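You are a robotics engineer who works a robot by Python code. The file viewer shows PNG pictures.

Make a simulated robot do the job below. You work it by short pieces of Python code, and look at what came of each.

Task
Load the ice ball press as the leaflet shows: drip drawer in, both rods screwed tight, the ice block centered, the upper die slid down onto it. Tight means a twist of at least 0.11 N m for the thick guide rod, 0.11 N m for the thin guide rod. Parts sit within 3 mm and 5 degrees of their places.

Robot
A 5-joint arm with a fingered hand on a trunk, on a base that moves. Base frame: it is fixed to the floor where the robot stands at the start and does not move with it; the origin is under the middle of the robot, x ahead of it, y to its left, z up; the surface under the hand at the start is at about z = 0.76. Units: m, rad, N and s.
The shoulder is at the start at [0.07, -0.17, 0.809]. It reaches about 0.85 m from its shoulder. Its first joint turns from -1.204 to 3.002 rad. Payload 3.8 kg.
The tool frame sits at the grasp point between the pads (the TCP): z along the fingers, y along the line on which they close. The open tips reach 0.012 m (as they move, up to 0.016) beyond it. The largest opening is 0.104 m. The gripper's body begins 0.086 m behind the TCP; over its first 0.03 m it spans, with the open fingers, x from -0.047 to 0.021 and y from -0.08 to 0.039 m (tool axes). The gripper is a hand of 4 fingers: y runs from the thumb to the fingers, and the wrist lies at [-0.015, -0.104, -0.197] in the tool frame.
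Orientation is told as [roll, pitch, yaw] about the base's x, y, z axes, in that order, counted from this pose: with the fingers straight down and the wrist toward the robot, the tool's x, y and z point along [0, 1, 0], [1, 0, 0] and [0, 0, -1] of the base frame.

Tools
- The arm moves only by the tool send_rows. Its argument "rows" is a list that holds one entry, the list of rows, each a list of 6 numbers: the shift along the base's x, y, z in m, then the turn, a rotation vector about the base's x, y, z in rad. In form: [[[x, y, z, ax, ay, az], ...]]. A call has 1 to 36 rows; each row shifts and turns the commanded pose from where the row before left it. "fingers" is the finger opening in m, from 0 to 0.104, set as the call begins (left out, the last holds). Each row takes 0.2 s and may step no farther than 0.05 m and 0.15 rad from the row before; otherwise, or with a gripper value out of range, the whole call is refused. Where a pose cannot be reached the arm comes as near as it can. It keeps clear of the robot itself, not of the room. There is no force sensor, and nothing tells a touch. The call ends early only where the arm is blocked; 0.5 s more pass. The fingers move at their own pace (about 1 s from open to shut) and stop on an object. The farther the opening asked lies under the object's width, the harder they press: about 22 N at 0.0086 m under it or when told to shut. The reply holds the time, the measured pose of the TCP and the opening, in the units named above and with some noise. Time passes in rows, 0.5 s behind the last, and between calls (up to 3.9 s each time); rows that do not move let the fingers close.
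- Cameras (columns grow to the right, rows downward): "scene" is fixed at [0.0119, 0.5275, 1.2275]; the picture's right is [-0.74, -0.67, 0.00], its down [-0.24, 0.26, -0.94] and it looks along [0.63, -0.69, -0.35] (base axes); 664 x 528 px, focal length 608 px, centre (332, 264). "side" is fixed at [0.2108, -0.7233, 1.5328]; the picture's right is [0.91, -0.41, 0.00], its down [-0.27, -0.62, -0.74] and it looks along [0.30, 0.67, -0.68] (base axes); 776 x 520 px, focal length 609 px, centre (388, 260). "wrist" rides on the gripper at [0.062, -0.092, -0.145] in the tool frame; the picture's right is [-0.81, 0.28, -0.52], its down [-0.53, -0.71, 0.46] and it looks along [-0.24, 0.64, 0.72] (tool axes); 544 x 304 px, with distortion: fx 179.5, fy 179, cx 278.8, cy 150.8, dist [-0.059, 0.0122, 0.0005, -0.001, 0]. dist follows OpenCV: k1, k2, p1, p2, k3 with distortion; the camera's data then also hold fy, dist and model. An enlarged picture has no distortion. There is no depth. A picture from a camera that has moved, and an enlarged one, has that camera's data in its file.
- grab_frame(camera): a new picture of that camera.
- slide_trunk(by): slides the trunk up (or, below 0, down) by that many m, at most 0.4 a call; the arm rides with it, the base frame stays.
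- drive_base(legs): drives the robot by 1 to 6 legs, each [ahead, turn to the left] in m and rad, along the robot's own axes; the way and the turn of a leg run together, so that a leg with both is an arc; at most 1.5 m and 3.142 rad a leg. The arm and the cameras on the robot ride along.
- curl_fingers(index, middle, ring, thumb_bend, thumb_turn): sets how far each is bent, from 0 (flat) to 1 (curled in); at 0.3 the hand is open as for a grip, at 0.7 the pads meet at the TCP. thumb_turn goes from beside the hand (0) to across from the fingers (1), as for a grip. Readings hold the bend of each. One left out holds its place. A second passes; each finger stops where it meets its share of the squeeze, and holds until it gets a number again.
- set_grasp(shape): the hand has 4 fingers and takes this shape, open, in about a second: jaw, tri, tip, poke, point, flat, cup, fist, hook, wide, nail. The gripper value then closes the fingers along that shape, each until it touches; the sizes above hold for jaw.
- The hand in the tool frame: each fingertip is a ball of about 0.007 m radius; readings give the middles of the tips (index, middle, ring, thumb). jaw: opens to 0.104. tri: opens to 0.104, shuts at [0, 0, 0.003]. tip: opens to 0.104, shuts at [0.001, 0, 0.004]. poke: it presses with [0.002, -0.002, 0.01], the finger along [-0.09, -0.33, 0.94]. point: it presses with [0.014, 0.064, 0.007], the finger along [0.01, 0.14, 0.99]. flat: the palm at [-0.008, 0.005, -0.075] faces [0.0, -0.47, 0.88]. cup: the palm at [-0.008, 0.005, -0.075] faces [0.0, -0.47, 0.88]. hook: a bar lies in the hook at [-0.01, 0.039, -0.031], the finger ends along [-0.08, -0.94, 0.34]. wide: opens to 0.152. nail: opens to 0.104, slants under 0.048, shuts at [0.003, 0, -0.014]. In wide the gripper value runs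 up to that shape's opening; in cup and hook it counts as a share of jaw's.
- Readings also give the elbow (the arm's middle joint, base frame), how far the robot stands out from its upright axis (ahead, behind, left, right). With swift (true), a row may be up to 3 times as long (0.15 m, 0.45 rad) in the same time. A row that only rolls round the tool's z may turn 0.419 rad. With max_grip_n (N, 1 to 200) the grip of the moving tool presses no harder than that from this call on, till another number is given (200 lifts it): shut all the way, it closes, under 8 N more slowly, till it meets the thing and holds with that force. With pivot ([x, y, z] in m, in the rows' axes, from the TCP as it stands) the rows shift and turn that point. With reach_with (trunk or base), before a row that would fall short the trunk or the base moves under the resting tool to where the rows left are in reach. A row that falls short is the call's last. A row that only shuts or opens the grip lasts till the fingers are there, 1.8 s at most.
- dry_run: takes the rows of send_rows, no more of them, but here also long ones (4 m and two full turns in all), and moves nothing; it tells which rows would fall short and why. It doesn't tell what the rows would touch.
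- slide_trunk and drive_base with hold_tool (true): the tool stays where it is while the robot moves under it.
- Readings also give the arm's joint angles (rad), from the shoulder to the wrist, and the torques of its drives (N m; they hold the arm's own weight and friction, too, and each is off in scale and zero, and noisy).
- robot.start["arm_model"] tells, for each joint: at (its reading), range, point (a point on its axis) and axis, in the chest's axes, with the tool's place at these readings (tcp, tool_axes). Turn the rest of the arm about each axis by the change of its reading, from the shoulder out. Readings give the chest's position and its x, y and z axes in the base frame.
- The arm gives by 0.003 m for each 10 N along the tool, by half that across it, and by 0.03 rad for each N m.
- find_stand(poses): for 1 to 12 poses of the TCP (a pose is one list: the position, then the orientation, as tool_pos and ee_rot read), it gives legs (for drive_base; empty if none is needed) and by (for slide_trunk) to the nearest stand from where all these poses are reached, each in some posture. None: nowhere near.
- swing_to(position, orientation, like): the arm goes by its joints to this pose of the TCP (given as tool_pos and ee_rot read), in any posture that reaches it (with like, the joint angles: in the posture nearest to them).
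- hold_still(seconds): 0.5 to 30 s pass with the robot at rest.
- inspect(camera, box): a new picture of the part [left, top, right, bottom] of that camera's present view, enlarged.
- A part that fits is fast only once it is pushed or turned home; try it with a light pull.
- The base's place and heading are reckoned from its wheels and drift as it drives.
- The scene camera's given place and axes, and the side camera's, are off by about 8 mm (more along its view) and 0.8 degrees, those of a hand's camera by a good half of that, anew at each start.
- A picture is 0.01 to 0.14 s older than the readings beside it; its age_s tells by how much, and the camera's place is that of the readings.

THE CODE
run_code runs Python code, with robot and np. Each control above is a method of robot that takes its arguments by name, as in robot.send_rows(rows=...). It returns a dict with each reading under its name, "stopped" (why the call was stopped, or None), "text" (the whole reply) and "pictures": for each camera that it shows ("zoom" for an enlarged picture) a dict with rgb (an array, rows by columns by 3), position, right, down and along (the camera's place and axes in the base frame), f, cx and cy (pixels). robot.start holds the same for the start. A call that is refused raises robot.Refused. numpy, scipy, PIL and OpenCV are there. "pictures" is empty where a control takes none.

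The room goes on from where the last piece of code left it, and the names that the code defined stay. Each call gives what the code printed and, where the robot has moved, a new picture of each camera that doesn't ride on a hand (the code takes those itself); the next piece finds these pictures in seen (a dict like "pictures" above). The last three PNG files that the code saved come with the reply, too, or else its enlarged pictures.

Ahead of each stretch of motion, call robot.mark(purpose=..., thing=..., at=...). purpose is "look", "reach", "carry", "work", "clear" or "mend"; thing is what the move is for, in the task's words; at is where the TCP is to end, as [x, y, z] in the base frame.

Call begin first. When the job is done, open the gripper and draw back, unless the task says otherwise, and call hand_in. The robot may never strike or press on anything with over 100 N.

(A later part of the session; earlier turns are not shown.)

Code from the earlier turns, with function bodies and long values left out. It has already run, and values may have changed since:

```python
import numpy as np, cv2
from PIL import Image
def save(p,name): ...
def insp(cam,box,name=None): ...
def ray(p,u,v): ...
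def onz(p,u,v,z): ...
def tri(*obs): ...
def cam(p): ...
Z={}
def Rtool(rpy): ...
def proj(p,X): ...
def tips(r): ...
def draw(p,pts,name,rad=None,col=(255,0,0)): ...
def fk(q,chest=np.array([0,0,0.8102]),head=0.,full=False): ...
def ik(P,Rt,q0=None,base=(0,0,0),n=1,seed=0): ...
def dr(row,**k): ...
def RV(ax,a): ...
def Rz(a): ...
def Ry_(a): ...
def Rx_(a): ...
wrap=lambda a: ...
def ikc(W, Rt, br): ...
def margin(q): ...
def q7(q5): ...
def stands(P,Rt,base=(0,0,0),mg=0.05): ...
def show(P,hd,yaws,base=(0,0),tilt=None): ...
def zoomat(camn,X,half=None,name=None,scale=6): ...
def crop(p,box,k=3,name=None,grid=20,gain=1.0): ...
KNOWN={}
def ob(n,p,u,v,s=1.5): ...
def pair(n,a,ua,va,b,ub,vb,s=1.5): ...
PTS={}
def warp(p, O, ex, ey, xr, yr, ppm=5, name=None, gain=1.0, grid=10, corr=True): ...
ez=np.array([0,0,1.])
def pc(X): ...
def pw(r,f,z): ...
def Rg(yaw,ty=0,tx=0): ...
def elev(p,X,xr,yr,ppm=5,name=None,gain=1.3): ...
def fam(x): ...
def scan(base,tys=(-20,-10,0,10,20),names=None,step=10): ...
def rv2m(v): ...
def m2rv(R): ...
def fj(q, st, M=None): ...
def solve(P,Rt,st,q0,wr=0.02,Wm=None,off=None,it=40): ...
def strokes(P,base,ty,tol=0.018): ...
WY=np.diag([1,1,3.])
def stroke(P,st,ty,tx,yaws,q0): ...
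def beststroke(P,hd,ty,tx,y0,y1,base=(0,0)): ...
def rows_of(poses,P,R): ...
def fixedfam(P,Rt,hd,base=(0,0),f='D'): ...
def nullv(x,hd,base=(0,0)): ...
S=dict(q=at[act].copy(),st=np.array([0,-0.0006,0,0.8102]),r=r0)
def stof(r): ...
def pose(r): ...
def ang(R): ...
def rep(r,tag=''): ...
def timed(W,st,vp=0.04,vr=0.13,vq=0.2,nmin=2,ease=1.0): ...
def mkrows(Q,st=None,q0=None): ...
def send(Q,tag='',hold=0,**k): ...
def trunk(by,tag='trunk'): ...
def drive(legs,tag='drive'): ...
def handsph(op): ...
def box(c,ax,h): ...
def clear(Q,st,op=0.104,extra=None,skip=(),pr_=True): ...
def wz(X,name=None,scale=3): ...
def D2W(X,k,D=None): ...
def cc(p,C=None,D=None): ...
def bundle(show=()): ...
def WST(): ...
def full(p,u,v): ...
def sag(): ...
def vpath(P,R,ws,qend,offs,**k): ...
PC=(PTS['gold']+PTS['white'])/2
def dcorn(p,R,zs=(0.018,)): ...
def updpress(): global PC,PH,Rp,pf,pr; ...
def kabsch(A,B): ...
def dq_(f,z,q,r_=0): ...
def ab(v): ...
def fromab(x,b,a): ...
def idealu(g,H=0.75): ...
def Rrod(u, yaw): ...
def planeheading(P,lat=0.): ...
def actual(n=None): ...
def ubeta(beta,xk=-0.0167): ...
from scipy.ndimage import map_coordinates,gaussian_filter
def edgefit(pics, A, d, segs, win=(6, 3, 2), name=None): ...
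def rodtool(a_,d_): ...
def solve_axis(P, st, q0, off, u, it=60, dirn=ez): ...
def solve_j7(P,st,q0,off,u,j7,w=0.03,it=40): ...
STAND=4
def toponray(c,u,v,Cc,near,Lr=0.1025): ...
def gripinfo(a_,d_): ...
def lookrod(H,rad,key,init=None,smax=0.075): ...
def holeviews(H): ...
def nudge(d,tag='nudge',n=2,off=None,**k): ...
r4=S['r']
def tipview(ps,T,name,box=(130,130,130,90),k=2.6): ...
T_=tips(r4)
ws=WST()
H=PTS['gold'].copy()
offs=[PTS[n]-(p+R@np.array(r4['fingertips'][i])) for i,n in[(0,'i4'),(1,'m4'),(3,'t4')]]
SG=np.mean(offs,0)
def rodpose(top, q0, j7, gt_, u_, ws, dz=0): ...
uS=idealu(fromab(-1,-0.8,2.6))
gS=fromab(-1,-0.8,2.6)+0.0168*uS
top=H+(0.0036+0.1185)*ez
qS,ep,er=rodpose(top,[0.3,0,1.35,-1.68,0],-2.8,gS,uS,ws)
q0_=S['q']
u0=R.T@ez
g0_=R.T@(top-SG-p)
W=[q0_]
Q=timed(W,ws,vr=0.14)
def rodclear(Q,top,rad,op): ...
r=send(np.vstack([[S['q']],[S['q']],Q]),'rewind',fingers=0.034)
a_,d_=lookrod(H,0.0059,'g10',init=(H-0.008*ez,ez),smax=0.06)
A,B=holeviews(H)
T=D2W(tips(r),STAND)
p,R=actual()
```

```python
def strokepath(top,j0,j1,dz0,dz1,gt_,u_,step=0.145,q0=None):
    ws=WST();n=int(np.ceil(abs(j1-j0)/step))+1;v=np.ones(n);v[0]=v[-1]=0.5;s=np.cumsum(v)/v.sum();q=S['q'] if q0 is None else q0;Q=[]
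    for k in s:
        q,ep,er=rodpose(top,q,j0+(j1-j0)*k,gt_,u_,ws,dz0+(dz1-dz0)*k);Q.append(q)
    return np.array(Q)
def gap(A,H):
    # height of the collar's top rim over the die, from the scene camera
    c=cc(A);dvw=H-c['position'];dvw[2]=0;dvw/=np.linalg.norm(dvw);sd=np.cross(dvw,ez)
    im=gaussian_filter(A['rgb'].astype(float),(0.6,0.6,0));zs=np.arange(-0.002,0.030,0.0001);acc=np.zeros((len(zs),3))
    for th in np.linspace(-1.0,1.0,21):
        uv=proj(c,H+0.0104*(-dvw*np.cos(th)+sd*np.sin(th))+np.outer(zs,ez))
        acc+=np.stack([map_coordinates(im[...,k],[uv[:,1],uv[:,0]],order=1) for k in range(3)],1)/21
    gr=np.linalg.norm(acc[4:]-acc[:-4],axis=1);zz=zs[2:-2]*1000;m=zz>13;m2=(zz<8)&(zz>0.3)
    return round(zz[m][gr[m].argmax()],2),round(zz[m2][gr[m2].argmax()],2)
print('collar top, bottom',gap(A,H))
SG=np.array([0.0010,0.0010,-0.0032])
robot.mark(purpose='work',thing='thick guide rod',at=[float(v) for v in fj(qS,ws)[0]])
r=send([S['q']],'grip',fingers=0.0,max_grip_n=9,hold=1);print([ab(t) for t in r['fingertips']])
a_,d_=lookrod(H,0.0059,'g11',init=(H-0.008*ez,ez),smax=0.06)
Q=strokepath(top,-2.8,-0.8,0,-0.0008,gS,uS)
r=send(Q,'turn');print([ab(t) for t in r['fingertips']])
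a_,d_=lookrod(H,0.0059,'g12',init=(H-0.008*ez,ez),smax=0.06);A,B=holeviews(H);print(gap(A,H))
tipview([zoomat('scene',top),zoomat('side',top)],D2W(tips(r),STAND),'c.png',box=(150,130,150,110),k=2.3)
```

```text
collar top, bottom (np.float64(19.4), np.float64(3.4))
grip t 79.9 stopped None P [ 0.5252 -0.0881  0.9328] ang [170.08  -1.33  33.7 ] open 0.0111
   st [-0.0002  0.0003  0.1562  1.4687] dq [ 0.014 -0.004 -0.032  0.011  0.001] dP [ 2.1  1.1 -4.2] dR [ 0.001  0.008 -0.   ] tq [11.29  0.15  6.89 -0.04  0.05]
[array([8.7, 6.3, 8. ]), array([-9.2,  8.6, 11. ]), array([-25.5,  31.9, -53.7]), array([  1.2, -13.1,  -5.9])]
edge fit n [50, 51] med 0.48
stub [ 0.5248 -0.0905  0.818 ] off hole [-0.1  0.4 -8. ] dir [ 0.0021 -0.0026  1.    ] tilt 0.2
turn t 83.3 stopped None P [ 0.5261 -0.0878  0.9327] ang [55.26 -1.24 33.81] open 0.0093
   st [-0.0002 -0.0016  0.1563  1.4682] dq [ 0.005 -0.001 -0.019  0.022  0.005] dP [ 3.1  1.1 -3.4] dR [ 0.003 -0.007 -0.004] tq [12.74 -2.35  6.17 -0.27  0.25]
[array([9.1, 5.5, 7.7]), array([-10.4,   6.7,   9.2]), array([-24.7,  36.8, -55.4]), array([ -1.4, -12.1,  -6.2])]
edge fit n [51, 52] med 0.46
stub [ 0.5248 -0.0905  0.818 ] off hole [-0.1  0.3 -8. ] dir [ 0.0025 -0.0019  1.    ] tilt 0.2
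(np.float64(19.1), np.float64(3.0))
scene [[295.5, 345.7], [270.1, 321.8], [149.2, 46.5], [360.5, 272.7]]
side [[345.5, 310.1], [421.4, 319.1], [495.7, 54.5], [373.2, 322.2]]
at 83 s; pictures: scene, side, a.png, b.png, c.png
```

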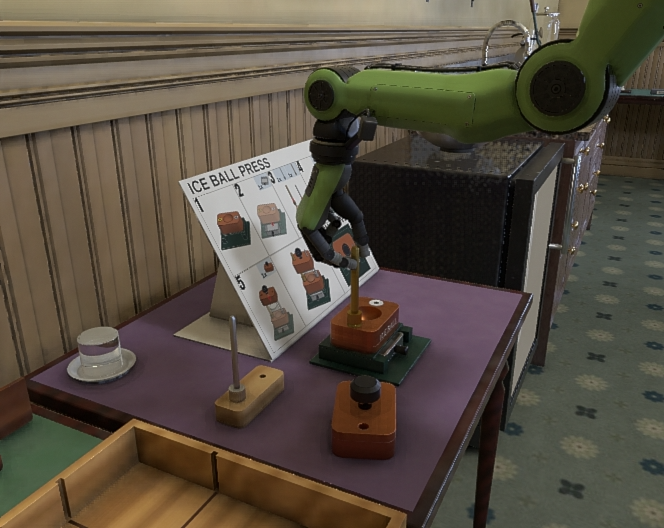

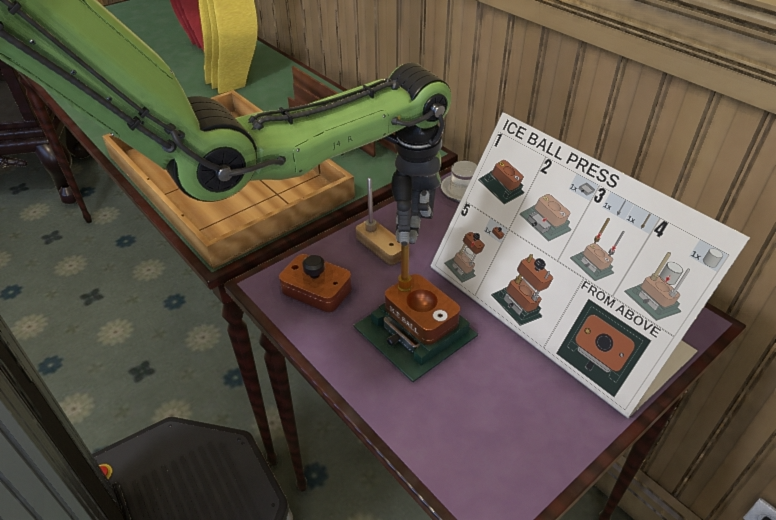

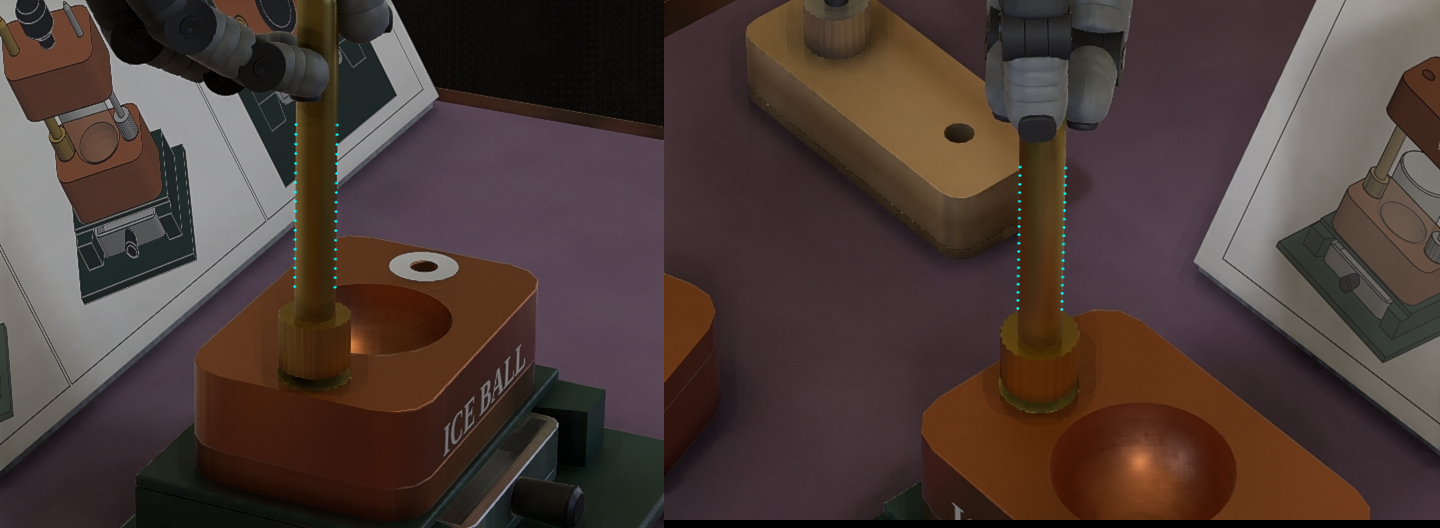

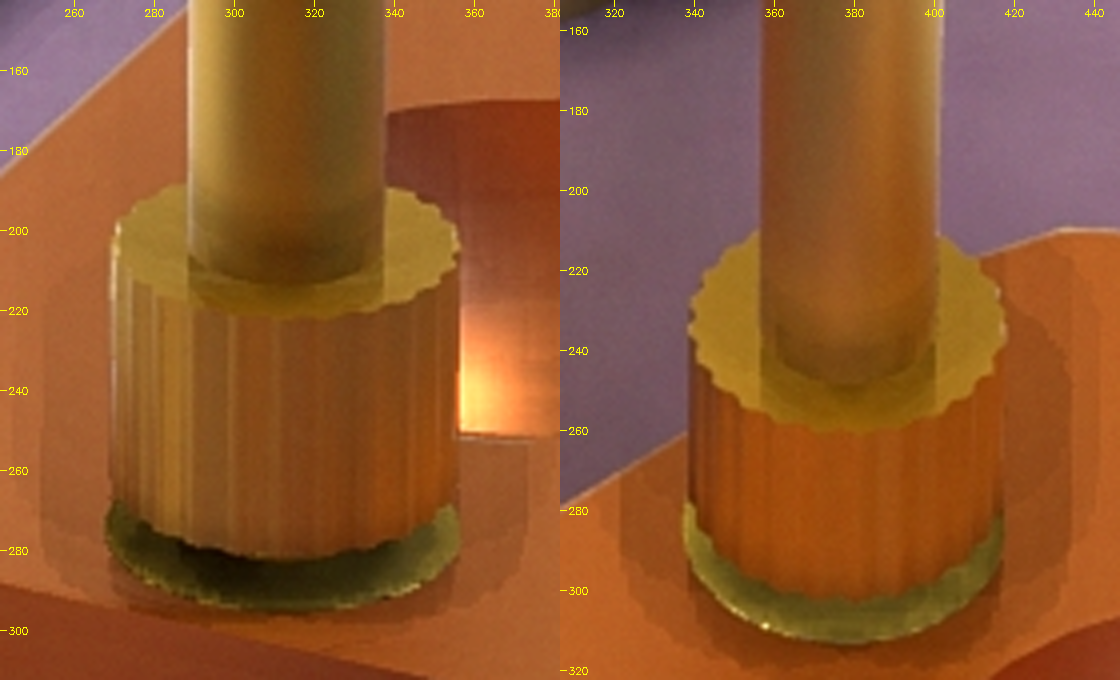

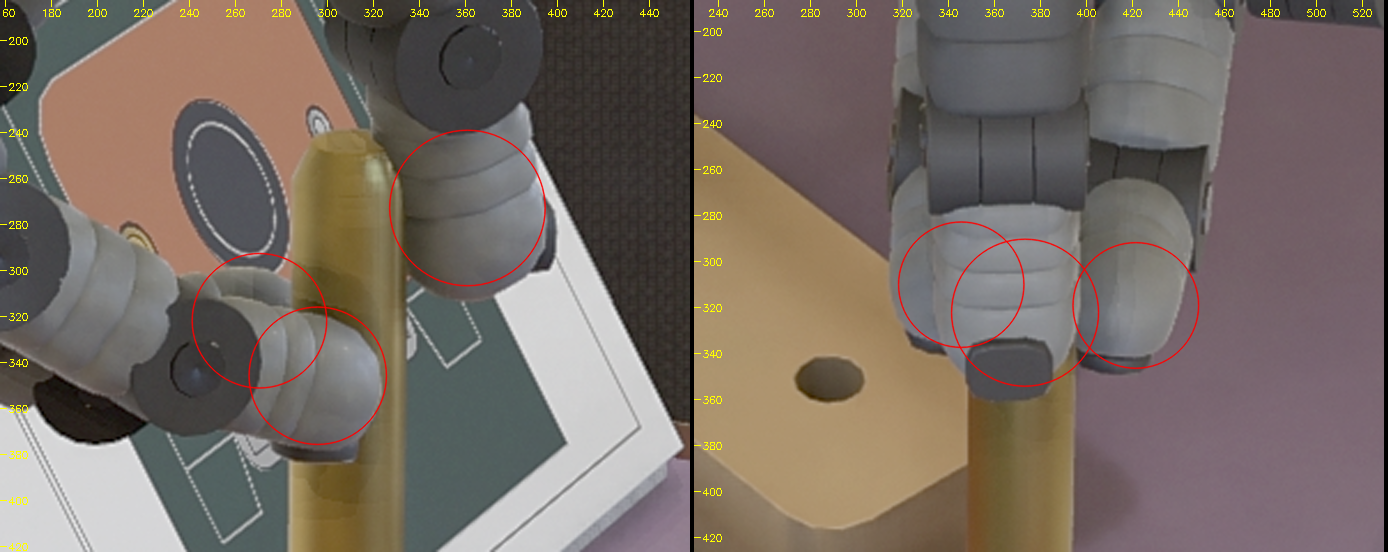

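```python
Q=strokepath(top,-0.8,2.9,-0.0008,-0.0015,gS,uS);print(len(Q),Q[-1])
r=send(Q,'turn');print([ab(t) for t in r['fingertips']])
A,B=holeviews(H);print(gap(A,H))
```

```text
27 [ 0.2774 -0.0082  1.4237 -1.7526  2.8893]
turn t 88.9 stopped None P [ 0.5246 -0.0881  0.9316] ang [-156.42   -1.29   33.76] open 0.0092
   st [0.0015 0.0018 0.1563 1.4687] dq [ 0.013 -0.001 -0.029  0.009 -0.   ] dP [-0.4 -0.2 -4.3] dR [-0.002  0.009  0.001] tq [10.19  2.52  5.36 -0.1   0.28]
[array([9.1, 5.5, 7.7]), array([-9.9,  8.2,  9.3]), array([-24.7,  36.8, -55.4]), array([ -1.4, -12.1,  -6.2])]
(np.float64(18.4), np.float64(2.4))
at 89 s; pictures: scene, side, b.png
```

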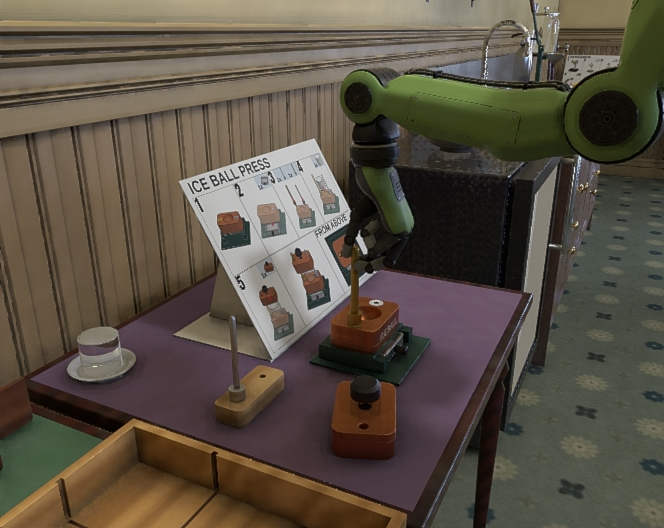

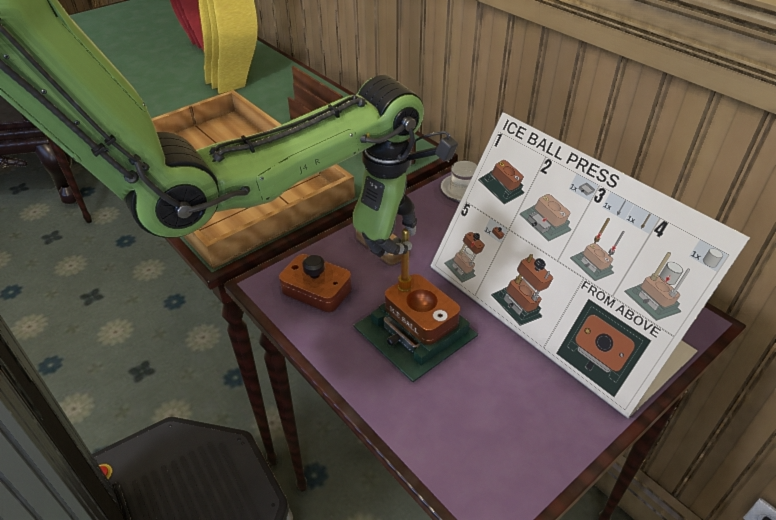

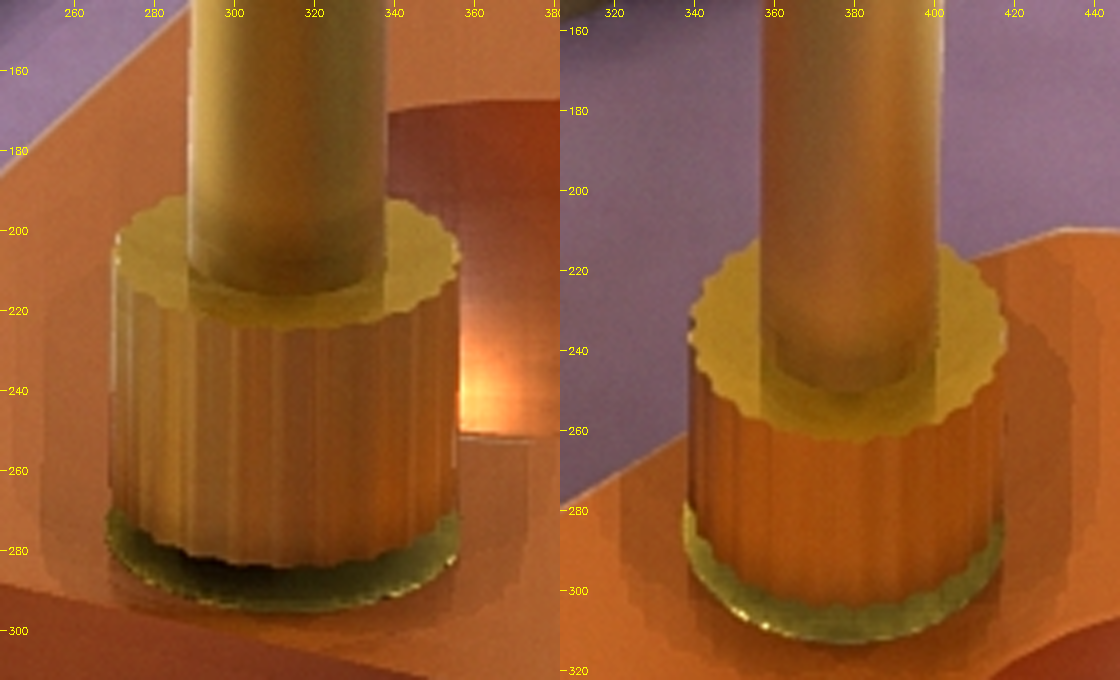

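```python
def cycle(top,gp,grip,j0=-2.9,j1=2.9,jnow=2.9,op=0.032,back=True):
    t=np.r_[top[:2],H[2]+0.1185+gp*1e-3-0.0005]
    if back:
        Q=strokepath(t,jnow,j0,0,0,gS,uS,step=0.33)
        r=send(np.vstack([[S['q']],Q]),'back',fingers=op,swift=True)
    Q=strokepath(t,j0,j1,0,-min(gp*1e-3,0.00125*(j1-j0)/6.283),gS,uS,step=0.2)
    r=send(np.vstack([[S['q']],[S['q']],Q]),'turn',fingers=0.0,max_grip_n=grip,swift=True);print([ab(t) for t in r['fingertips']])
    return r
r=cycle(top,2.4,11)
A,B=holeviews(H);print(gap(A,H))
```

```text
back t 94.0 stopped None P [ 0.525  -0.0889  0.9315] ang [175.94  -1.33  33.99] open 0.0327
   st [-0.0002  0.0009  0.1563  1.4681] dq [ 0.008 -0.001 -0.027  0.015 -0.002] dP [ 2.2 -0.4 -3.6] dR [0.    0.003 0.002] tq [11.5   0.51  6.11 -0.12  0.03]
turn t 101.5 stopped None P [ 0.526  -0.0899  0.9321] ang [-156.83   -1.19   33.64] open 0.009
   st [-0.0001  0.0005  0.1561  1.4692] dq [ 0.011  0.003 -0.024  0.004  0.007] dP [ 2.6 -0.6 -2.9] dR [-0.004  0.01  -0.006] tq [10.4   2.53  6.01 -0.22  0.26]
[array([8. , 1.9, 4.7]), array([-10. ,   9.9,  11.5]), array([-24.8,  36.5, -55. ]), array([ -1.8, -12.8,  -6.1])]
(np.float64(17.3), np.float64(1.3))
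at 101 s; pictures: scene, side, b.png
```

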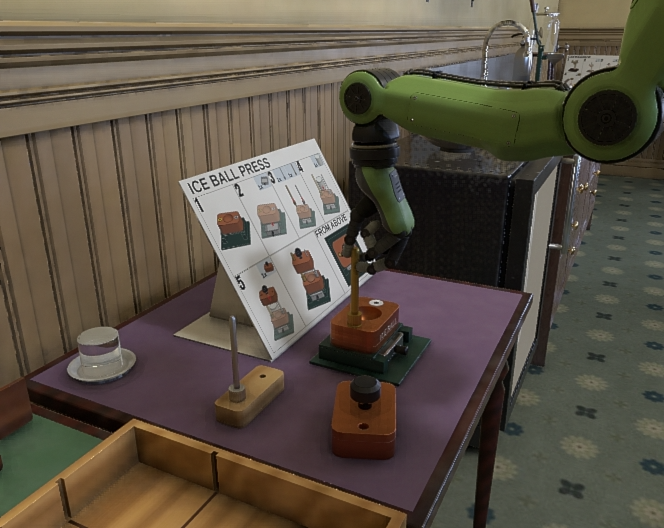

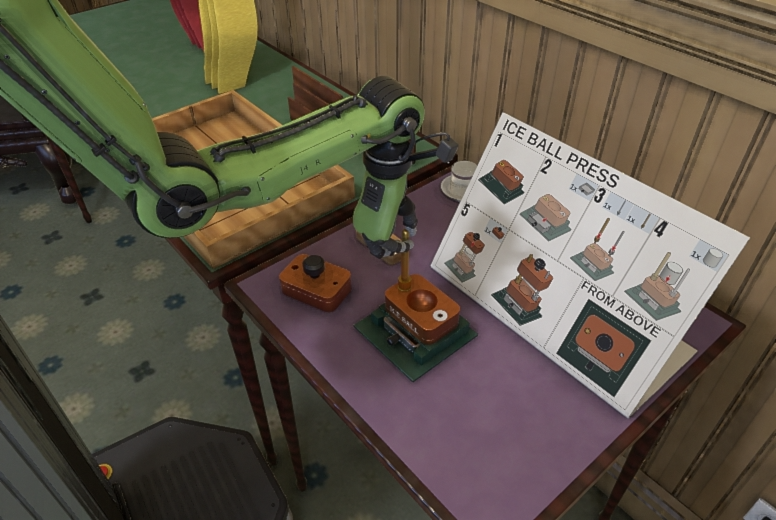

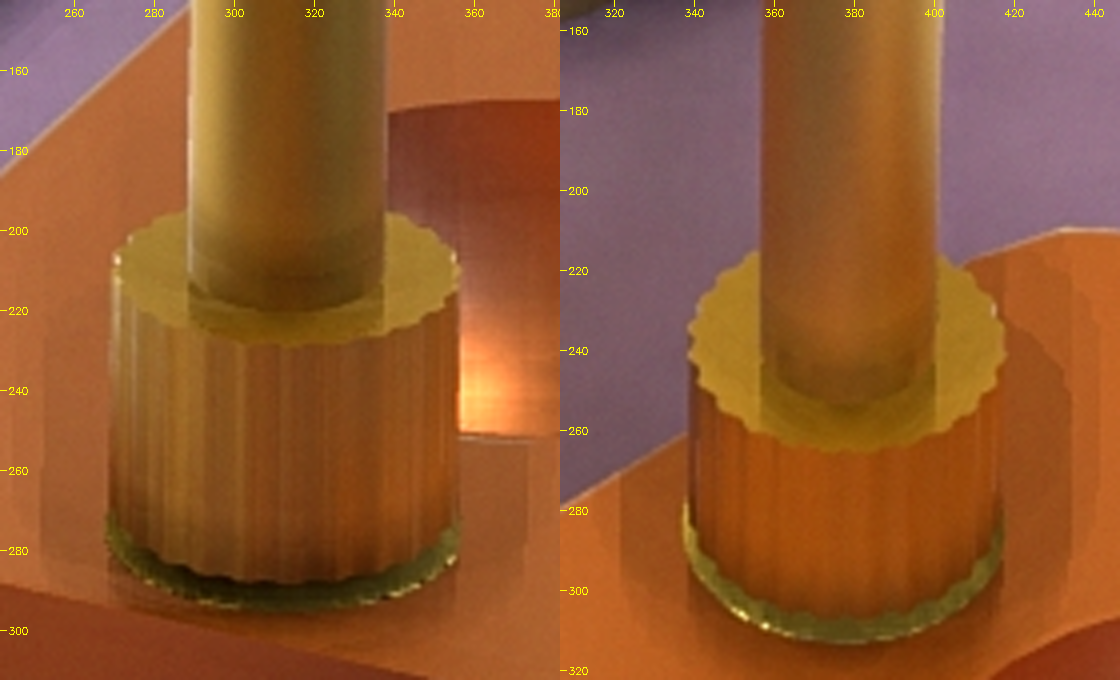

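```python
r=cycle(top,1.3,12)
A,B=holeviews(H);print(gap(A,H))
```

```text
back t 106.9 stopped None P [ 0.5255 -0.088   0.9315] ang [175.97  -1.37  34.22] open 0.0318
   st [0.0005 0.0002 0.1563 1.4674] dq [ 0.008 -0.001 -0.019  0.011  0.   ] dP [ 2.   1.2 -1.8] dR [ 0.001 -0.001  0.002] tq [11.63  1.01  6.63 -0.28  0.07]
turn t 114.4 stopped None P [ 0.5239 -0.0904  0.9305] ang [-156.83   -1.39   33.19] open 0.0085
   st [-0.0001  0.0013  0.1562  1.4671] dq [ 0.016  0.001 -0.027 -0.005  0.007] dP [ 0.5 -2.  -1.3] dR [-0.004  0.019 -0.006] tq [13.55  2.59  6.75  0.42  0.24]
[array([8. , 2.9, 6.3]), array([-9.2,  8.2, 10.6]), array([-25.3,  35.7, -56. ]), array([ -0.7, -13.6,  -6.1])]
(np.float64(16.2), np.float64(0.3))
at 114 s; pictures: scene, side, b.png
```

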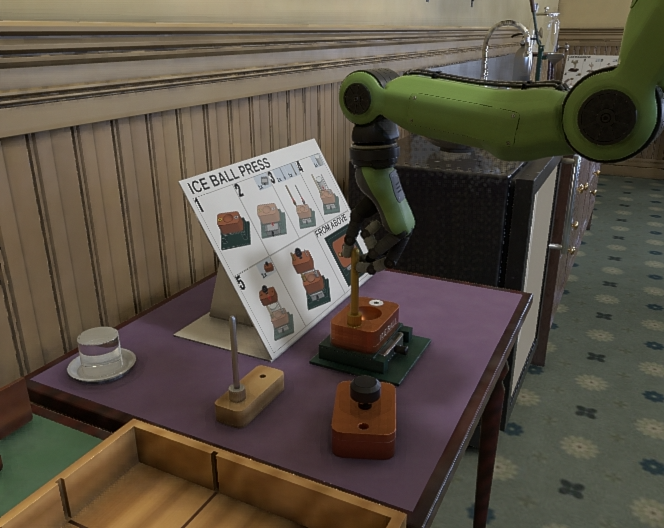

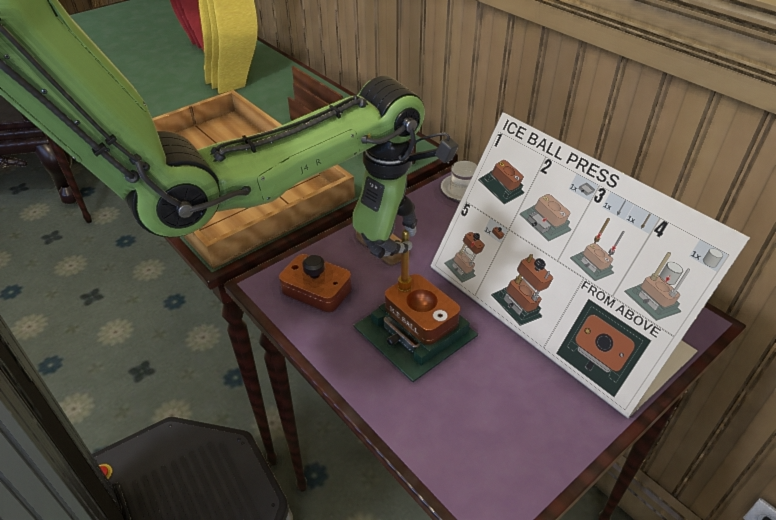

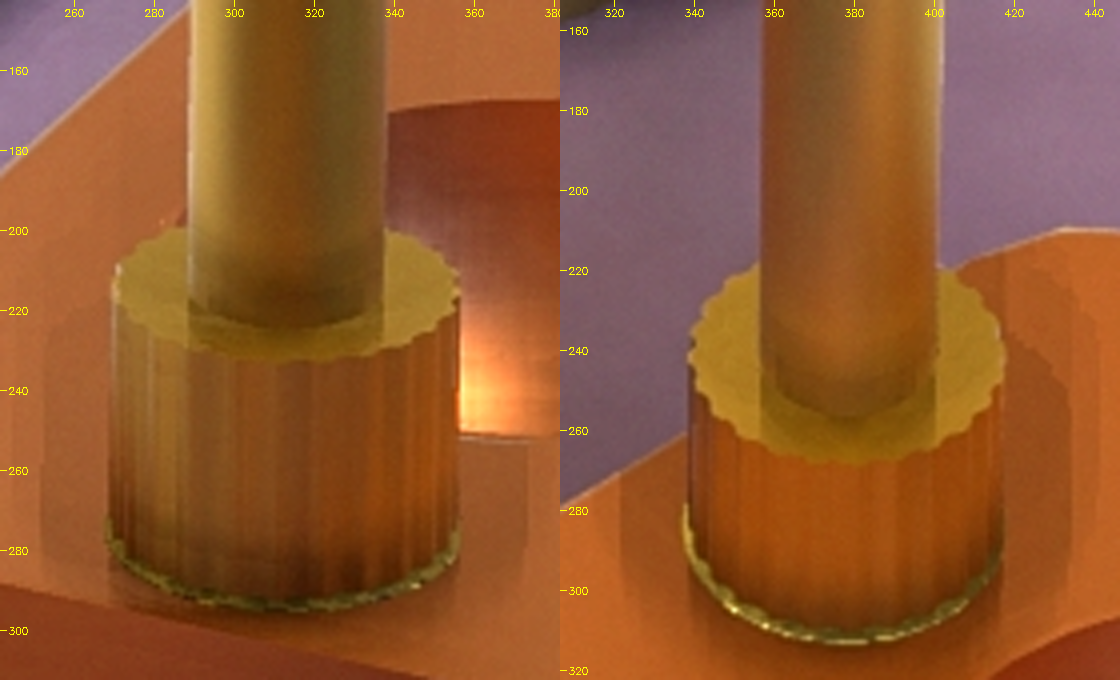

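```python
print(robot.grab_frame(camera='side').keys())
def knurl(H,ztop=0.016,name=None):
    # phase of the knurl's teeth on the collar's top rim, from the side and scene cameras (degrees, clockwise positive)
    out=[]
    for camn in('side','scene'):
        acc=0
        for k in range(3):
            p=zoomat(camn,H+0.01*ez);acc=acc+p['rgb'].astype(float)/3
        c=cc(p);dvw=c['position']-H;a0=np.arctan2(dvw[1],dvw[0]);th=a0+np.radians(np.arange(-70,70,0.5));sig=0
        for rr in(0.0101,0.0104,0.0107):
            uv=proj(c,H+ztop*ez+rr*np.c_[np.cos(th),np.sin(th),0*th]);v=np.stack([map_coordinates(acc[...,k],[uv[:,1],uv[:,0]],order=1) for k in range(3)],1)
            sig=sig+(v[:,1]/(v[:,0]+1) if True else 0)
        sig=(sig-gaussian_filter(sig,20))*np.hanning(len(th))
        F={n:(sig*np.exp(-1j*n*th)).sum() for n in range(16,37)};nb=max(F,key=lambda n:abs(F[n]))
        out.append((nb,round(float(np.degrees(np.angle(F[24]))/24%15),2),round(float(abs(F[24])),2)))
    return out
print(knurl(H,0.0162))
t=np.r_[top[:2],H[2]+0.1185-0.0008]
Q=strokepath(t,2.9,-1.2,0,0,gS,uS,step=0.33)
r=send(np.vstack([[S['q']],Q]),'back',fingers=0.032,swift=True);print(knurl(H,0.0162))
r=send([S['q']],'grip',fingers=0.0,max_grip_n=200,hold=2);print([ab(t_) for t_ in r['fingertips']]);print(knurl(H,0.0162))
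```

```text
dict_keys(['stopped', 'text', 'taken', 'pictures'])
[(24, 6.9, 5.77), (24, 7.32, 3.74)]
back t 118.7 stopped None P [ 0.5237 -0.0876  0.9312] ang [78.41 -1.23 34.04] open 0.0316
   st [0.0004 0.0004 0.1563 1.468 ] dq [ 0.003 -0.    -0.008  0.007  0.002] dP [ 0.5 -0.4 -1.1] dR [ 0.001 -0.004 -0.   ] tq [14.28  0.55  6.14 -0.11  0.12]
[(24, 7.22, 5.97), (23, 7.77, 4.0)]
grip t 120.4 stopped None P [ 0.523  -0.086   0.9326] ang [78.22 -1.38 33.82] open 0.01
   st [-0.0007 -0.      0.156   1.4686] dq [ 0.002 -0.003 -0.005  0.009  0.007] dP [ 0.9  1.7 -0.3] dR [ 0.005 -0.007 -0.003] tq [13.71 -1.99  6.99  0.11  0.18]
[array([7.9, 1.2, 4.9]), array([-10.1,   8.1,  12.4]), array([-25.3,  31.2, -53.5]), array([  0.3, -13.3,  -5.8])]
[(24, 8.48, 5.99), (24, 9.4, 3.18)]
at 120 s; pictures: scene, side, 318_zoom.png, 319_zoom.png, 320_zoom.png
```

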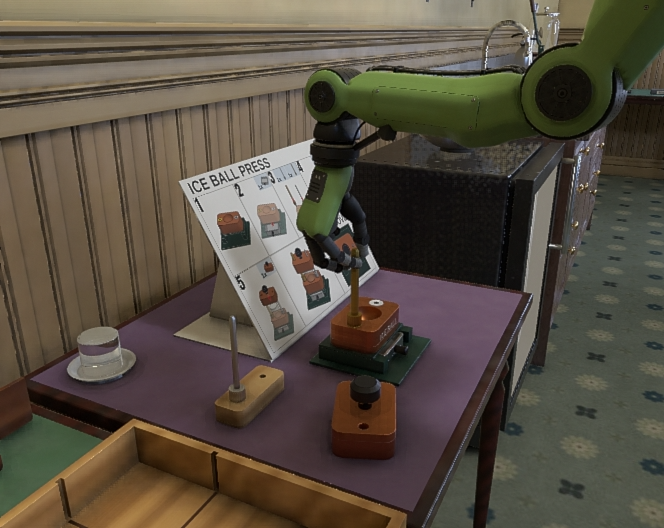

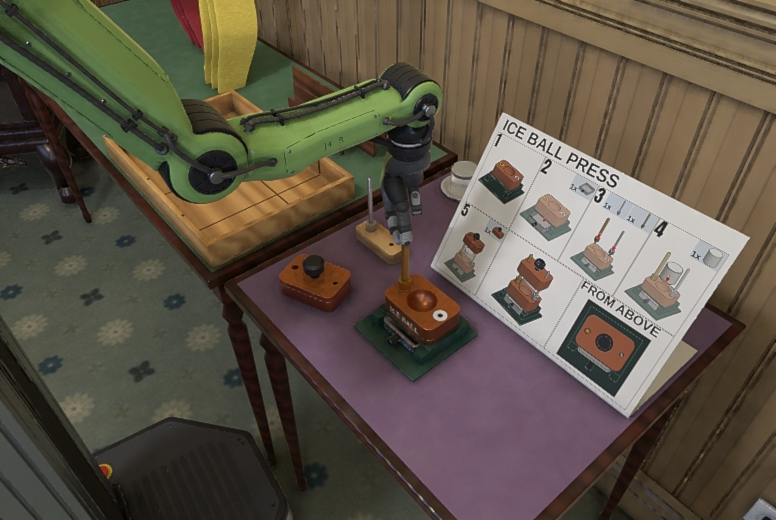

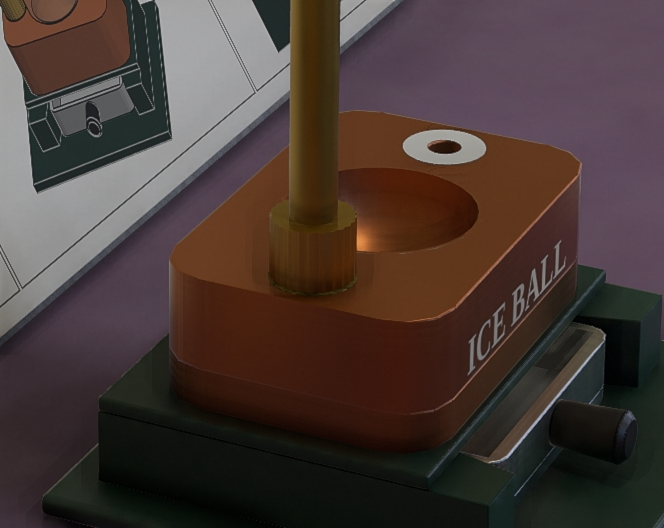

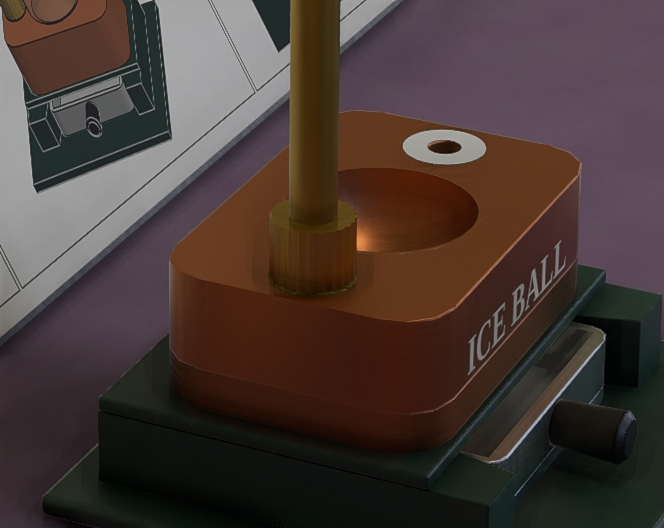

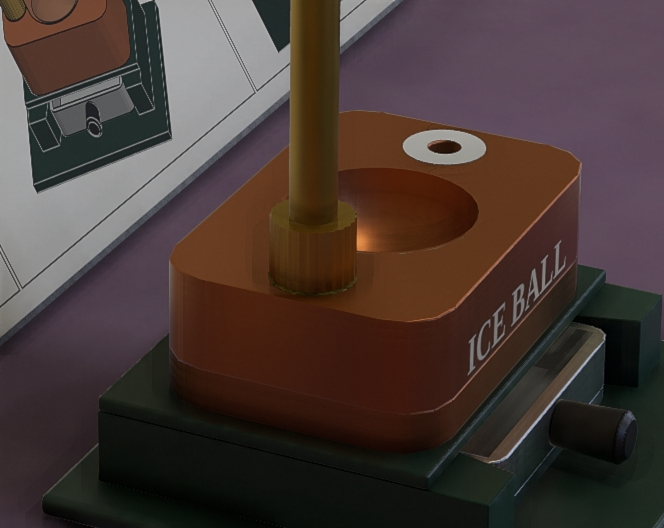

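```python
def tight(t,j0,j1,dz0=0,dz1=0,zk=0.0160):
    Q=strokepath(t,j0,j1,dz0,dz1,gS,uS,step=0.12);r=send(Q,'tighten');A_=zoomat('scene',H+0.01*ez)
    print('   hand turned',round(np.degrees(j1-j0),1),'knurl',knurl(H,zk),'gap',gap(A_,H)[0],[ab(t_) for t_ in np.array(r['fingertips'])[[0,1,3]]]);return r
r=tight(t,-1.2,-0.55,0,-0.0015)
r=tight(t,-0.55,0.1,-0.0015,-0.0018)
r=tight(t,0.1,0.75,-0.0018,-0.0018)
A,B=holeviews(H)
```

```text
tighten t 122.3 stopped None P [ 0.5249 -0.086   0.9316] ang [41.13 -1.39 33.3 ] open 0.0092
   st [-0.0011  0.0003  0.1567  1.4689] dq [-0.004 -0.002  0.009  0.012 -0.001] dP [ 2.4  0.7 -0.1] dR [ 0.006 -0.016 -0.001] tq [13.39  1.71  5.71  0.47  0.12]
   hand turned 37.2 knurl [(24, 14.43, 6.44), (23, 0.48, 3.31)] gap 16.1 [array([ 7.1, -0.2,  0.7]), array([-10.1,   8.1,  12.4]), array([  0.9, -11.2,  -6.4])]
tighten t 124.0 stopped None P [ 0.5268 -0.0851  0.9319] ang [ 3.98 -0.91 33.18] open 0.0101
   st [-0.0019  0.0007  0.1567  1.4694] dq [-0.005 -0.001  0.01   0.015 -0.   ] dP [4.4 1.4 0. ] dR [ 0.003 -0.018  0.   ] tq [12.98  7.55  6.18  0.47 -0.16]
   hand turned 37.2 knurl [(24, 7.08, 5.47), (24, 8.08, 3.98)] gap 15.9 [array([7.5, 0.6, 1.4]), array([-9.6,  9.9, 12.2]), array([  0.9, -11.2,  -6.4])]
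tighten t 125.7 stopped None P [ 0.5271 -0.086   0.9309] ang [-32.91  -0.67  33.35] open 0.0101
   st [0.0007 0.0025 0.1567 1.4682] dq [-0.001  0.     0.003  0.015 -0.004] dP [ 1.5 -0.7  0.2] dR [-0.002 -0.017  0.006] tq [10.9   9.86  4.52 -0.8  -0.17]
   hand turned 37.2 knurl [(24, 13.09, 5.38), (24, 14.07, 3.08)] gap 15.8 [array([7.5, 0.6, 1.4]), array([-9.6,  9.9, 12.2]), array([  0.9, -11.2,  -6.4])]
at 126 s; pictures: scene, side, b.png
```

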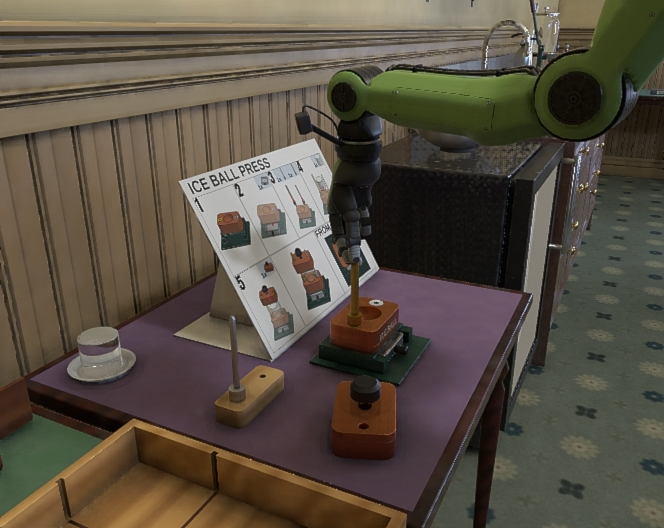

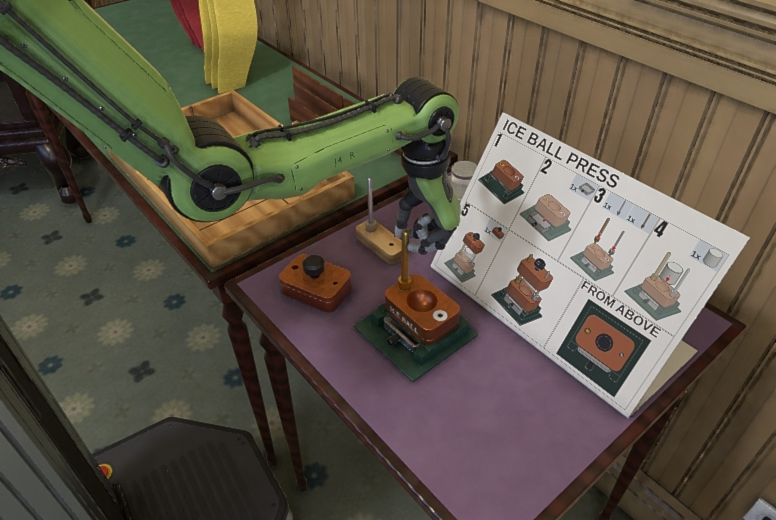

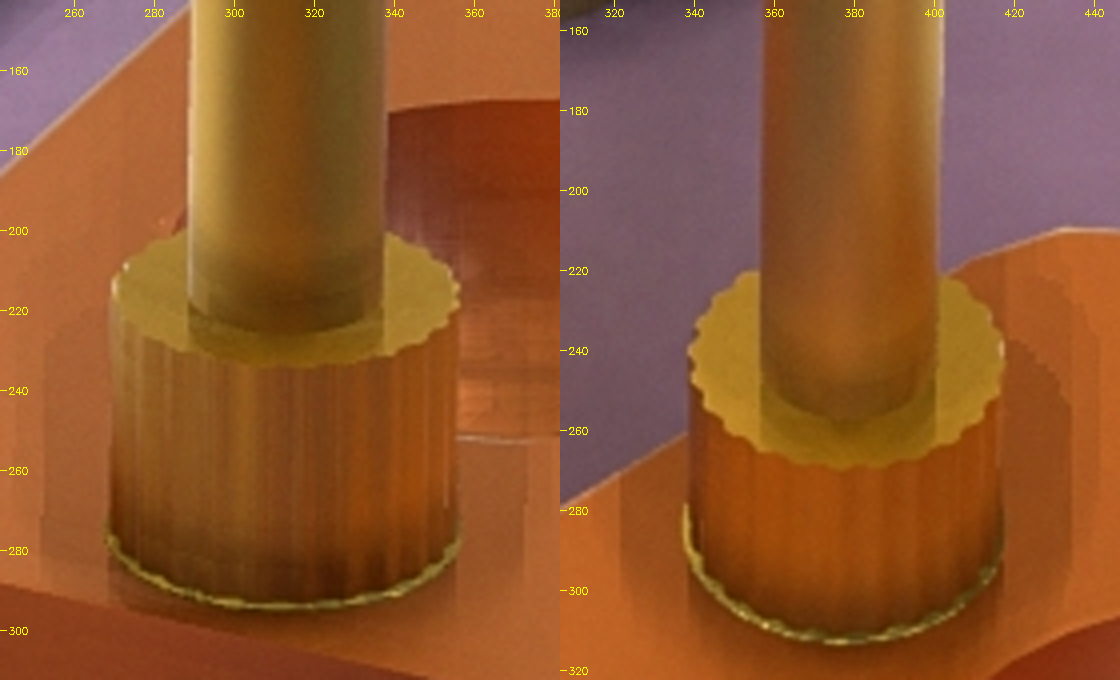

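```python
SG=np.array([-0.0001,-0.0001,-0.0032]);gS0=gS.copy();gS=gS0+fromab(0.85,-1.2,0)
r=tight(t,0.75,1.27,-0.0018,-0.0016)
r=tight(t,1.27,1.79,-0.0016,-0.0016)
```

```text
tighten t 127.4 stopped None P [ 0.5296 -0.0875  0.931 ] ang [-62.87  -0.57  33.58] open 0.0087
   st [0.0005 0.003  0.1565 1.4678] dq [ 0.002  0.002 -0.006  0.016 -0.004] dP [ 3.2 -1.6  0.5] dR [-0.003 -0.013  0.004] tq [ 9.45  9.27  5.25 -1.13  0.02]
   hand turned 29.8 knurl [(24, 6.02, 5.11), (24, 6.96, 2.81)] gap 15.7 [array([ 7.3, -1.1, -1.4]), array([-7.9,  9.3, 10.4]), array([ -0.6, -11.8,  -6.5])]
tighten t 129.1 stopped None P [ 0.531  -0.095   0.9309] ang [-93.12  -0.57  34.04] open 0.0061
   st [ 0.0016 -0.0036  0.1553  1.4681] dq [ 0.011  0.006 -0.014  0.012  0.   ] dP [ 4.6 -1.6  0.1] dR [-0.    -0.008 -0.003] tq [ 8.57 -8.09  5.3  -1.68 -0.41]
   hand turned 29.8 knurl [(24, 8.33, 5.43), (24, 9.39, 1.91)] gap 15.7 [array([9.1, 3.3, 9.7]), array([-8.2,  5.2,  6.8]), array([ 6. , -0.3, -1.2])]
at 129 s; pictures: scene, side, 362_zoom.png, 363_zoom.png, 364_zoom.png
```

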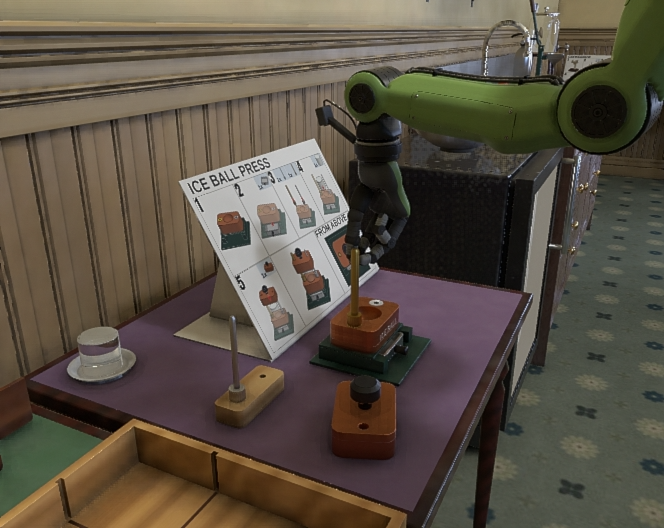

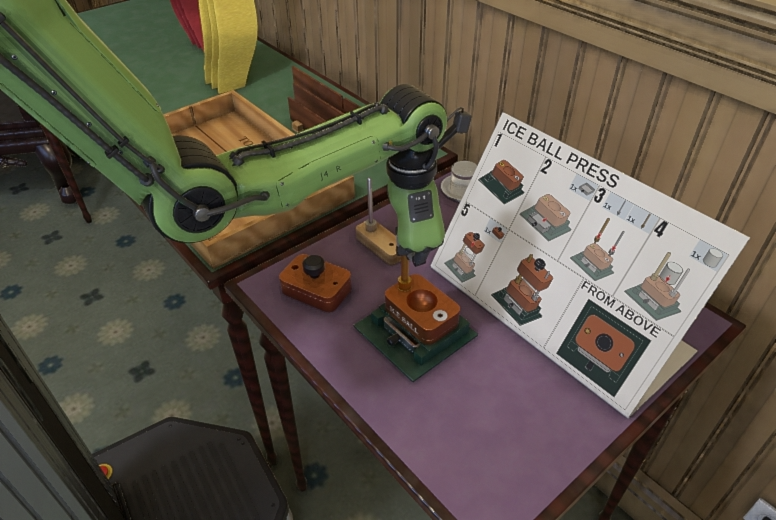

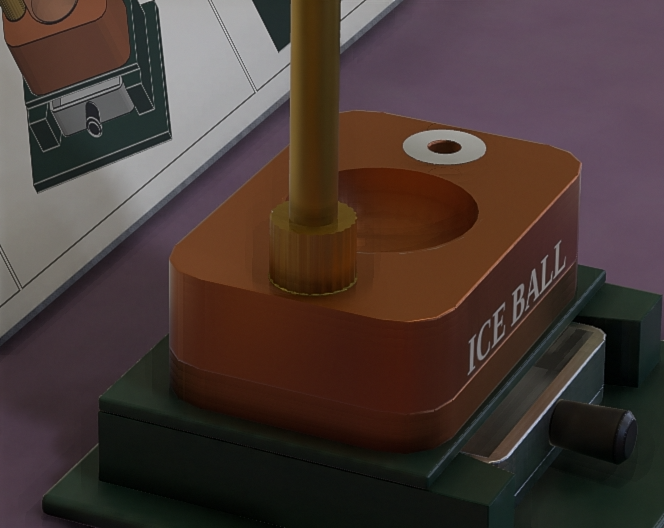

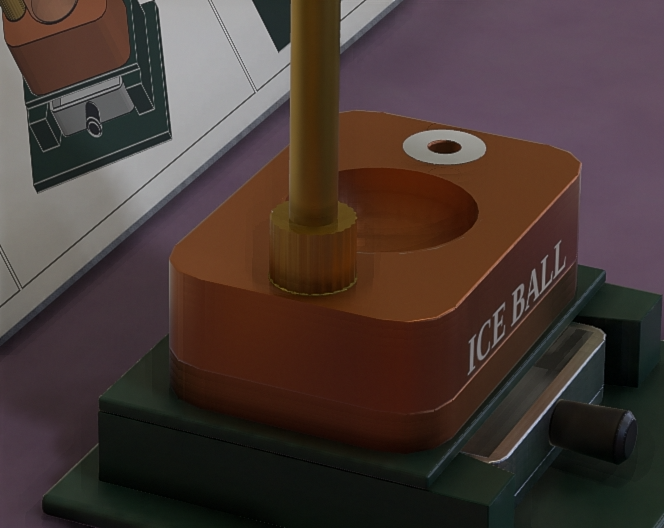

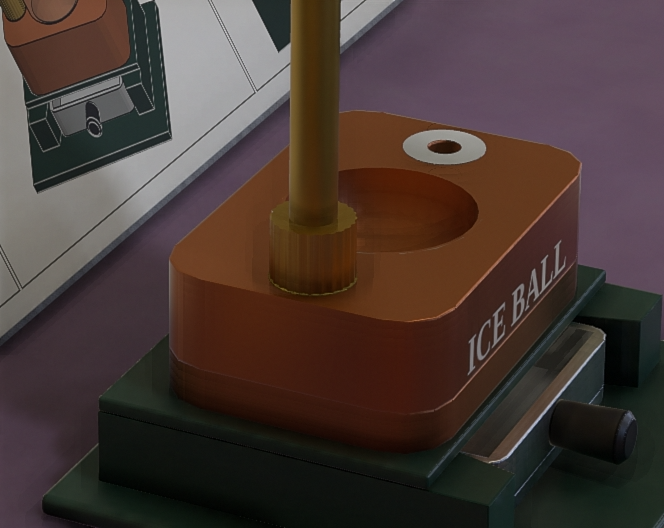

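```python
tipview([zoomat('scene',top),zoomat('side',top)],D2W(tips(r),STAND),'c.png',box=(150,130,150,110),k=2.3)
robot.mark(purpose='mend',thing='thick guide rod',at=[float(v) for v in fj(S['q'],ws)[0]])
r=send([S['q']],'open',fingers=0.034,hold=1);print([ab(t_) for t_ in r['fingertips']],knurl(H,0.0157))
p,R=actual();print('top in tool',ab(R.T@(H+0.1182*ez-p)),'sag',p-fj(S['q'],ws)[0])
tipview([zoomat('scene',top),zoomat('side',top)],D2W(tips(r),STAND),'a.png',box=(150,130,150,110),k=2.3)
A,B=holeviews(H)
```

```text
scene [[298.5, 319.8], [355.8, 323.6], [480.0, 74.8], [295.7, 284.9]]
side [[443.4, 353.4], [383.3, 364.5], [358.9, 250.7], [427.3, 314.0]]
open t 131.3 stopped None P [ 0.5256 -0.0888  0.929 ] ang [-93.32  -0.95  34.1 ] open 0.0336
   st [ 0.0006 -0.0002  0.1562  1.4696] dq [ 0.001 -0.001 -0.005  0.005  0.007] dP [ 0.1  0.7 -3.3] dR [ 0.001 -0.002 -0.008] tq [11.82  1.09  6.59 -0.11  0.13]
[array([ 9. , 16.2, 18.2]), array([-8.6, 16.7, 18.6]), array([-25.4,  26.8, -47.3]), array([ -0.3, -22. , -13.5])] [(24, 8.3, 6.92), (23, 9.01, 2.8)]
top in tool [ -0.3  -1.  -15.3] sag [-0.0003  0.     -0.0022]
scene [[337.4, 356.2], [391.9, 374.8], [467.1, 117.5], [247.6, 288.8]]
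side [[431.6, 405.9], [368.0, 423.8], [320.8, 252.0], [343.7, 230.1]]
at 131 s; pictures: scene, side, c.png, a.png, b.png
```

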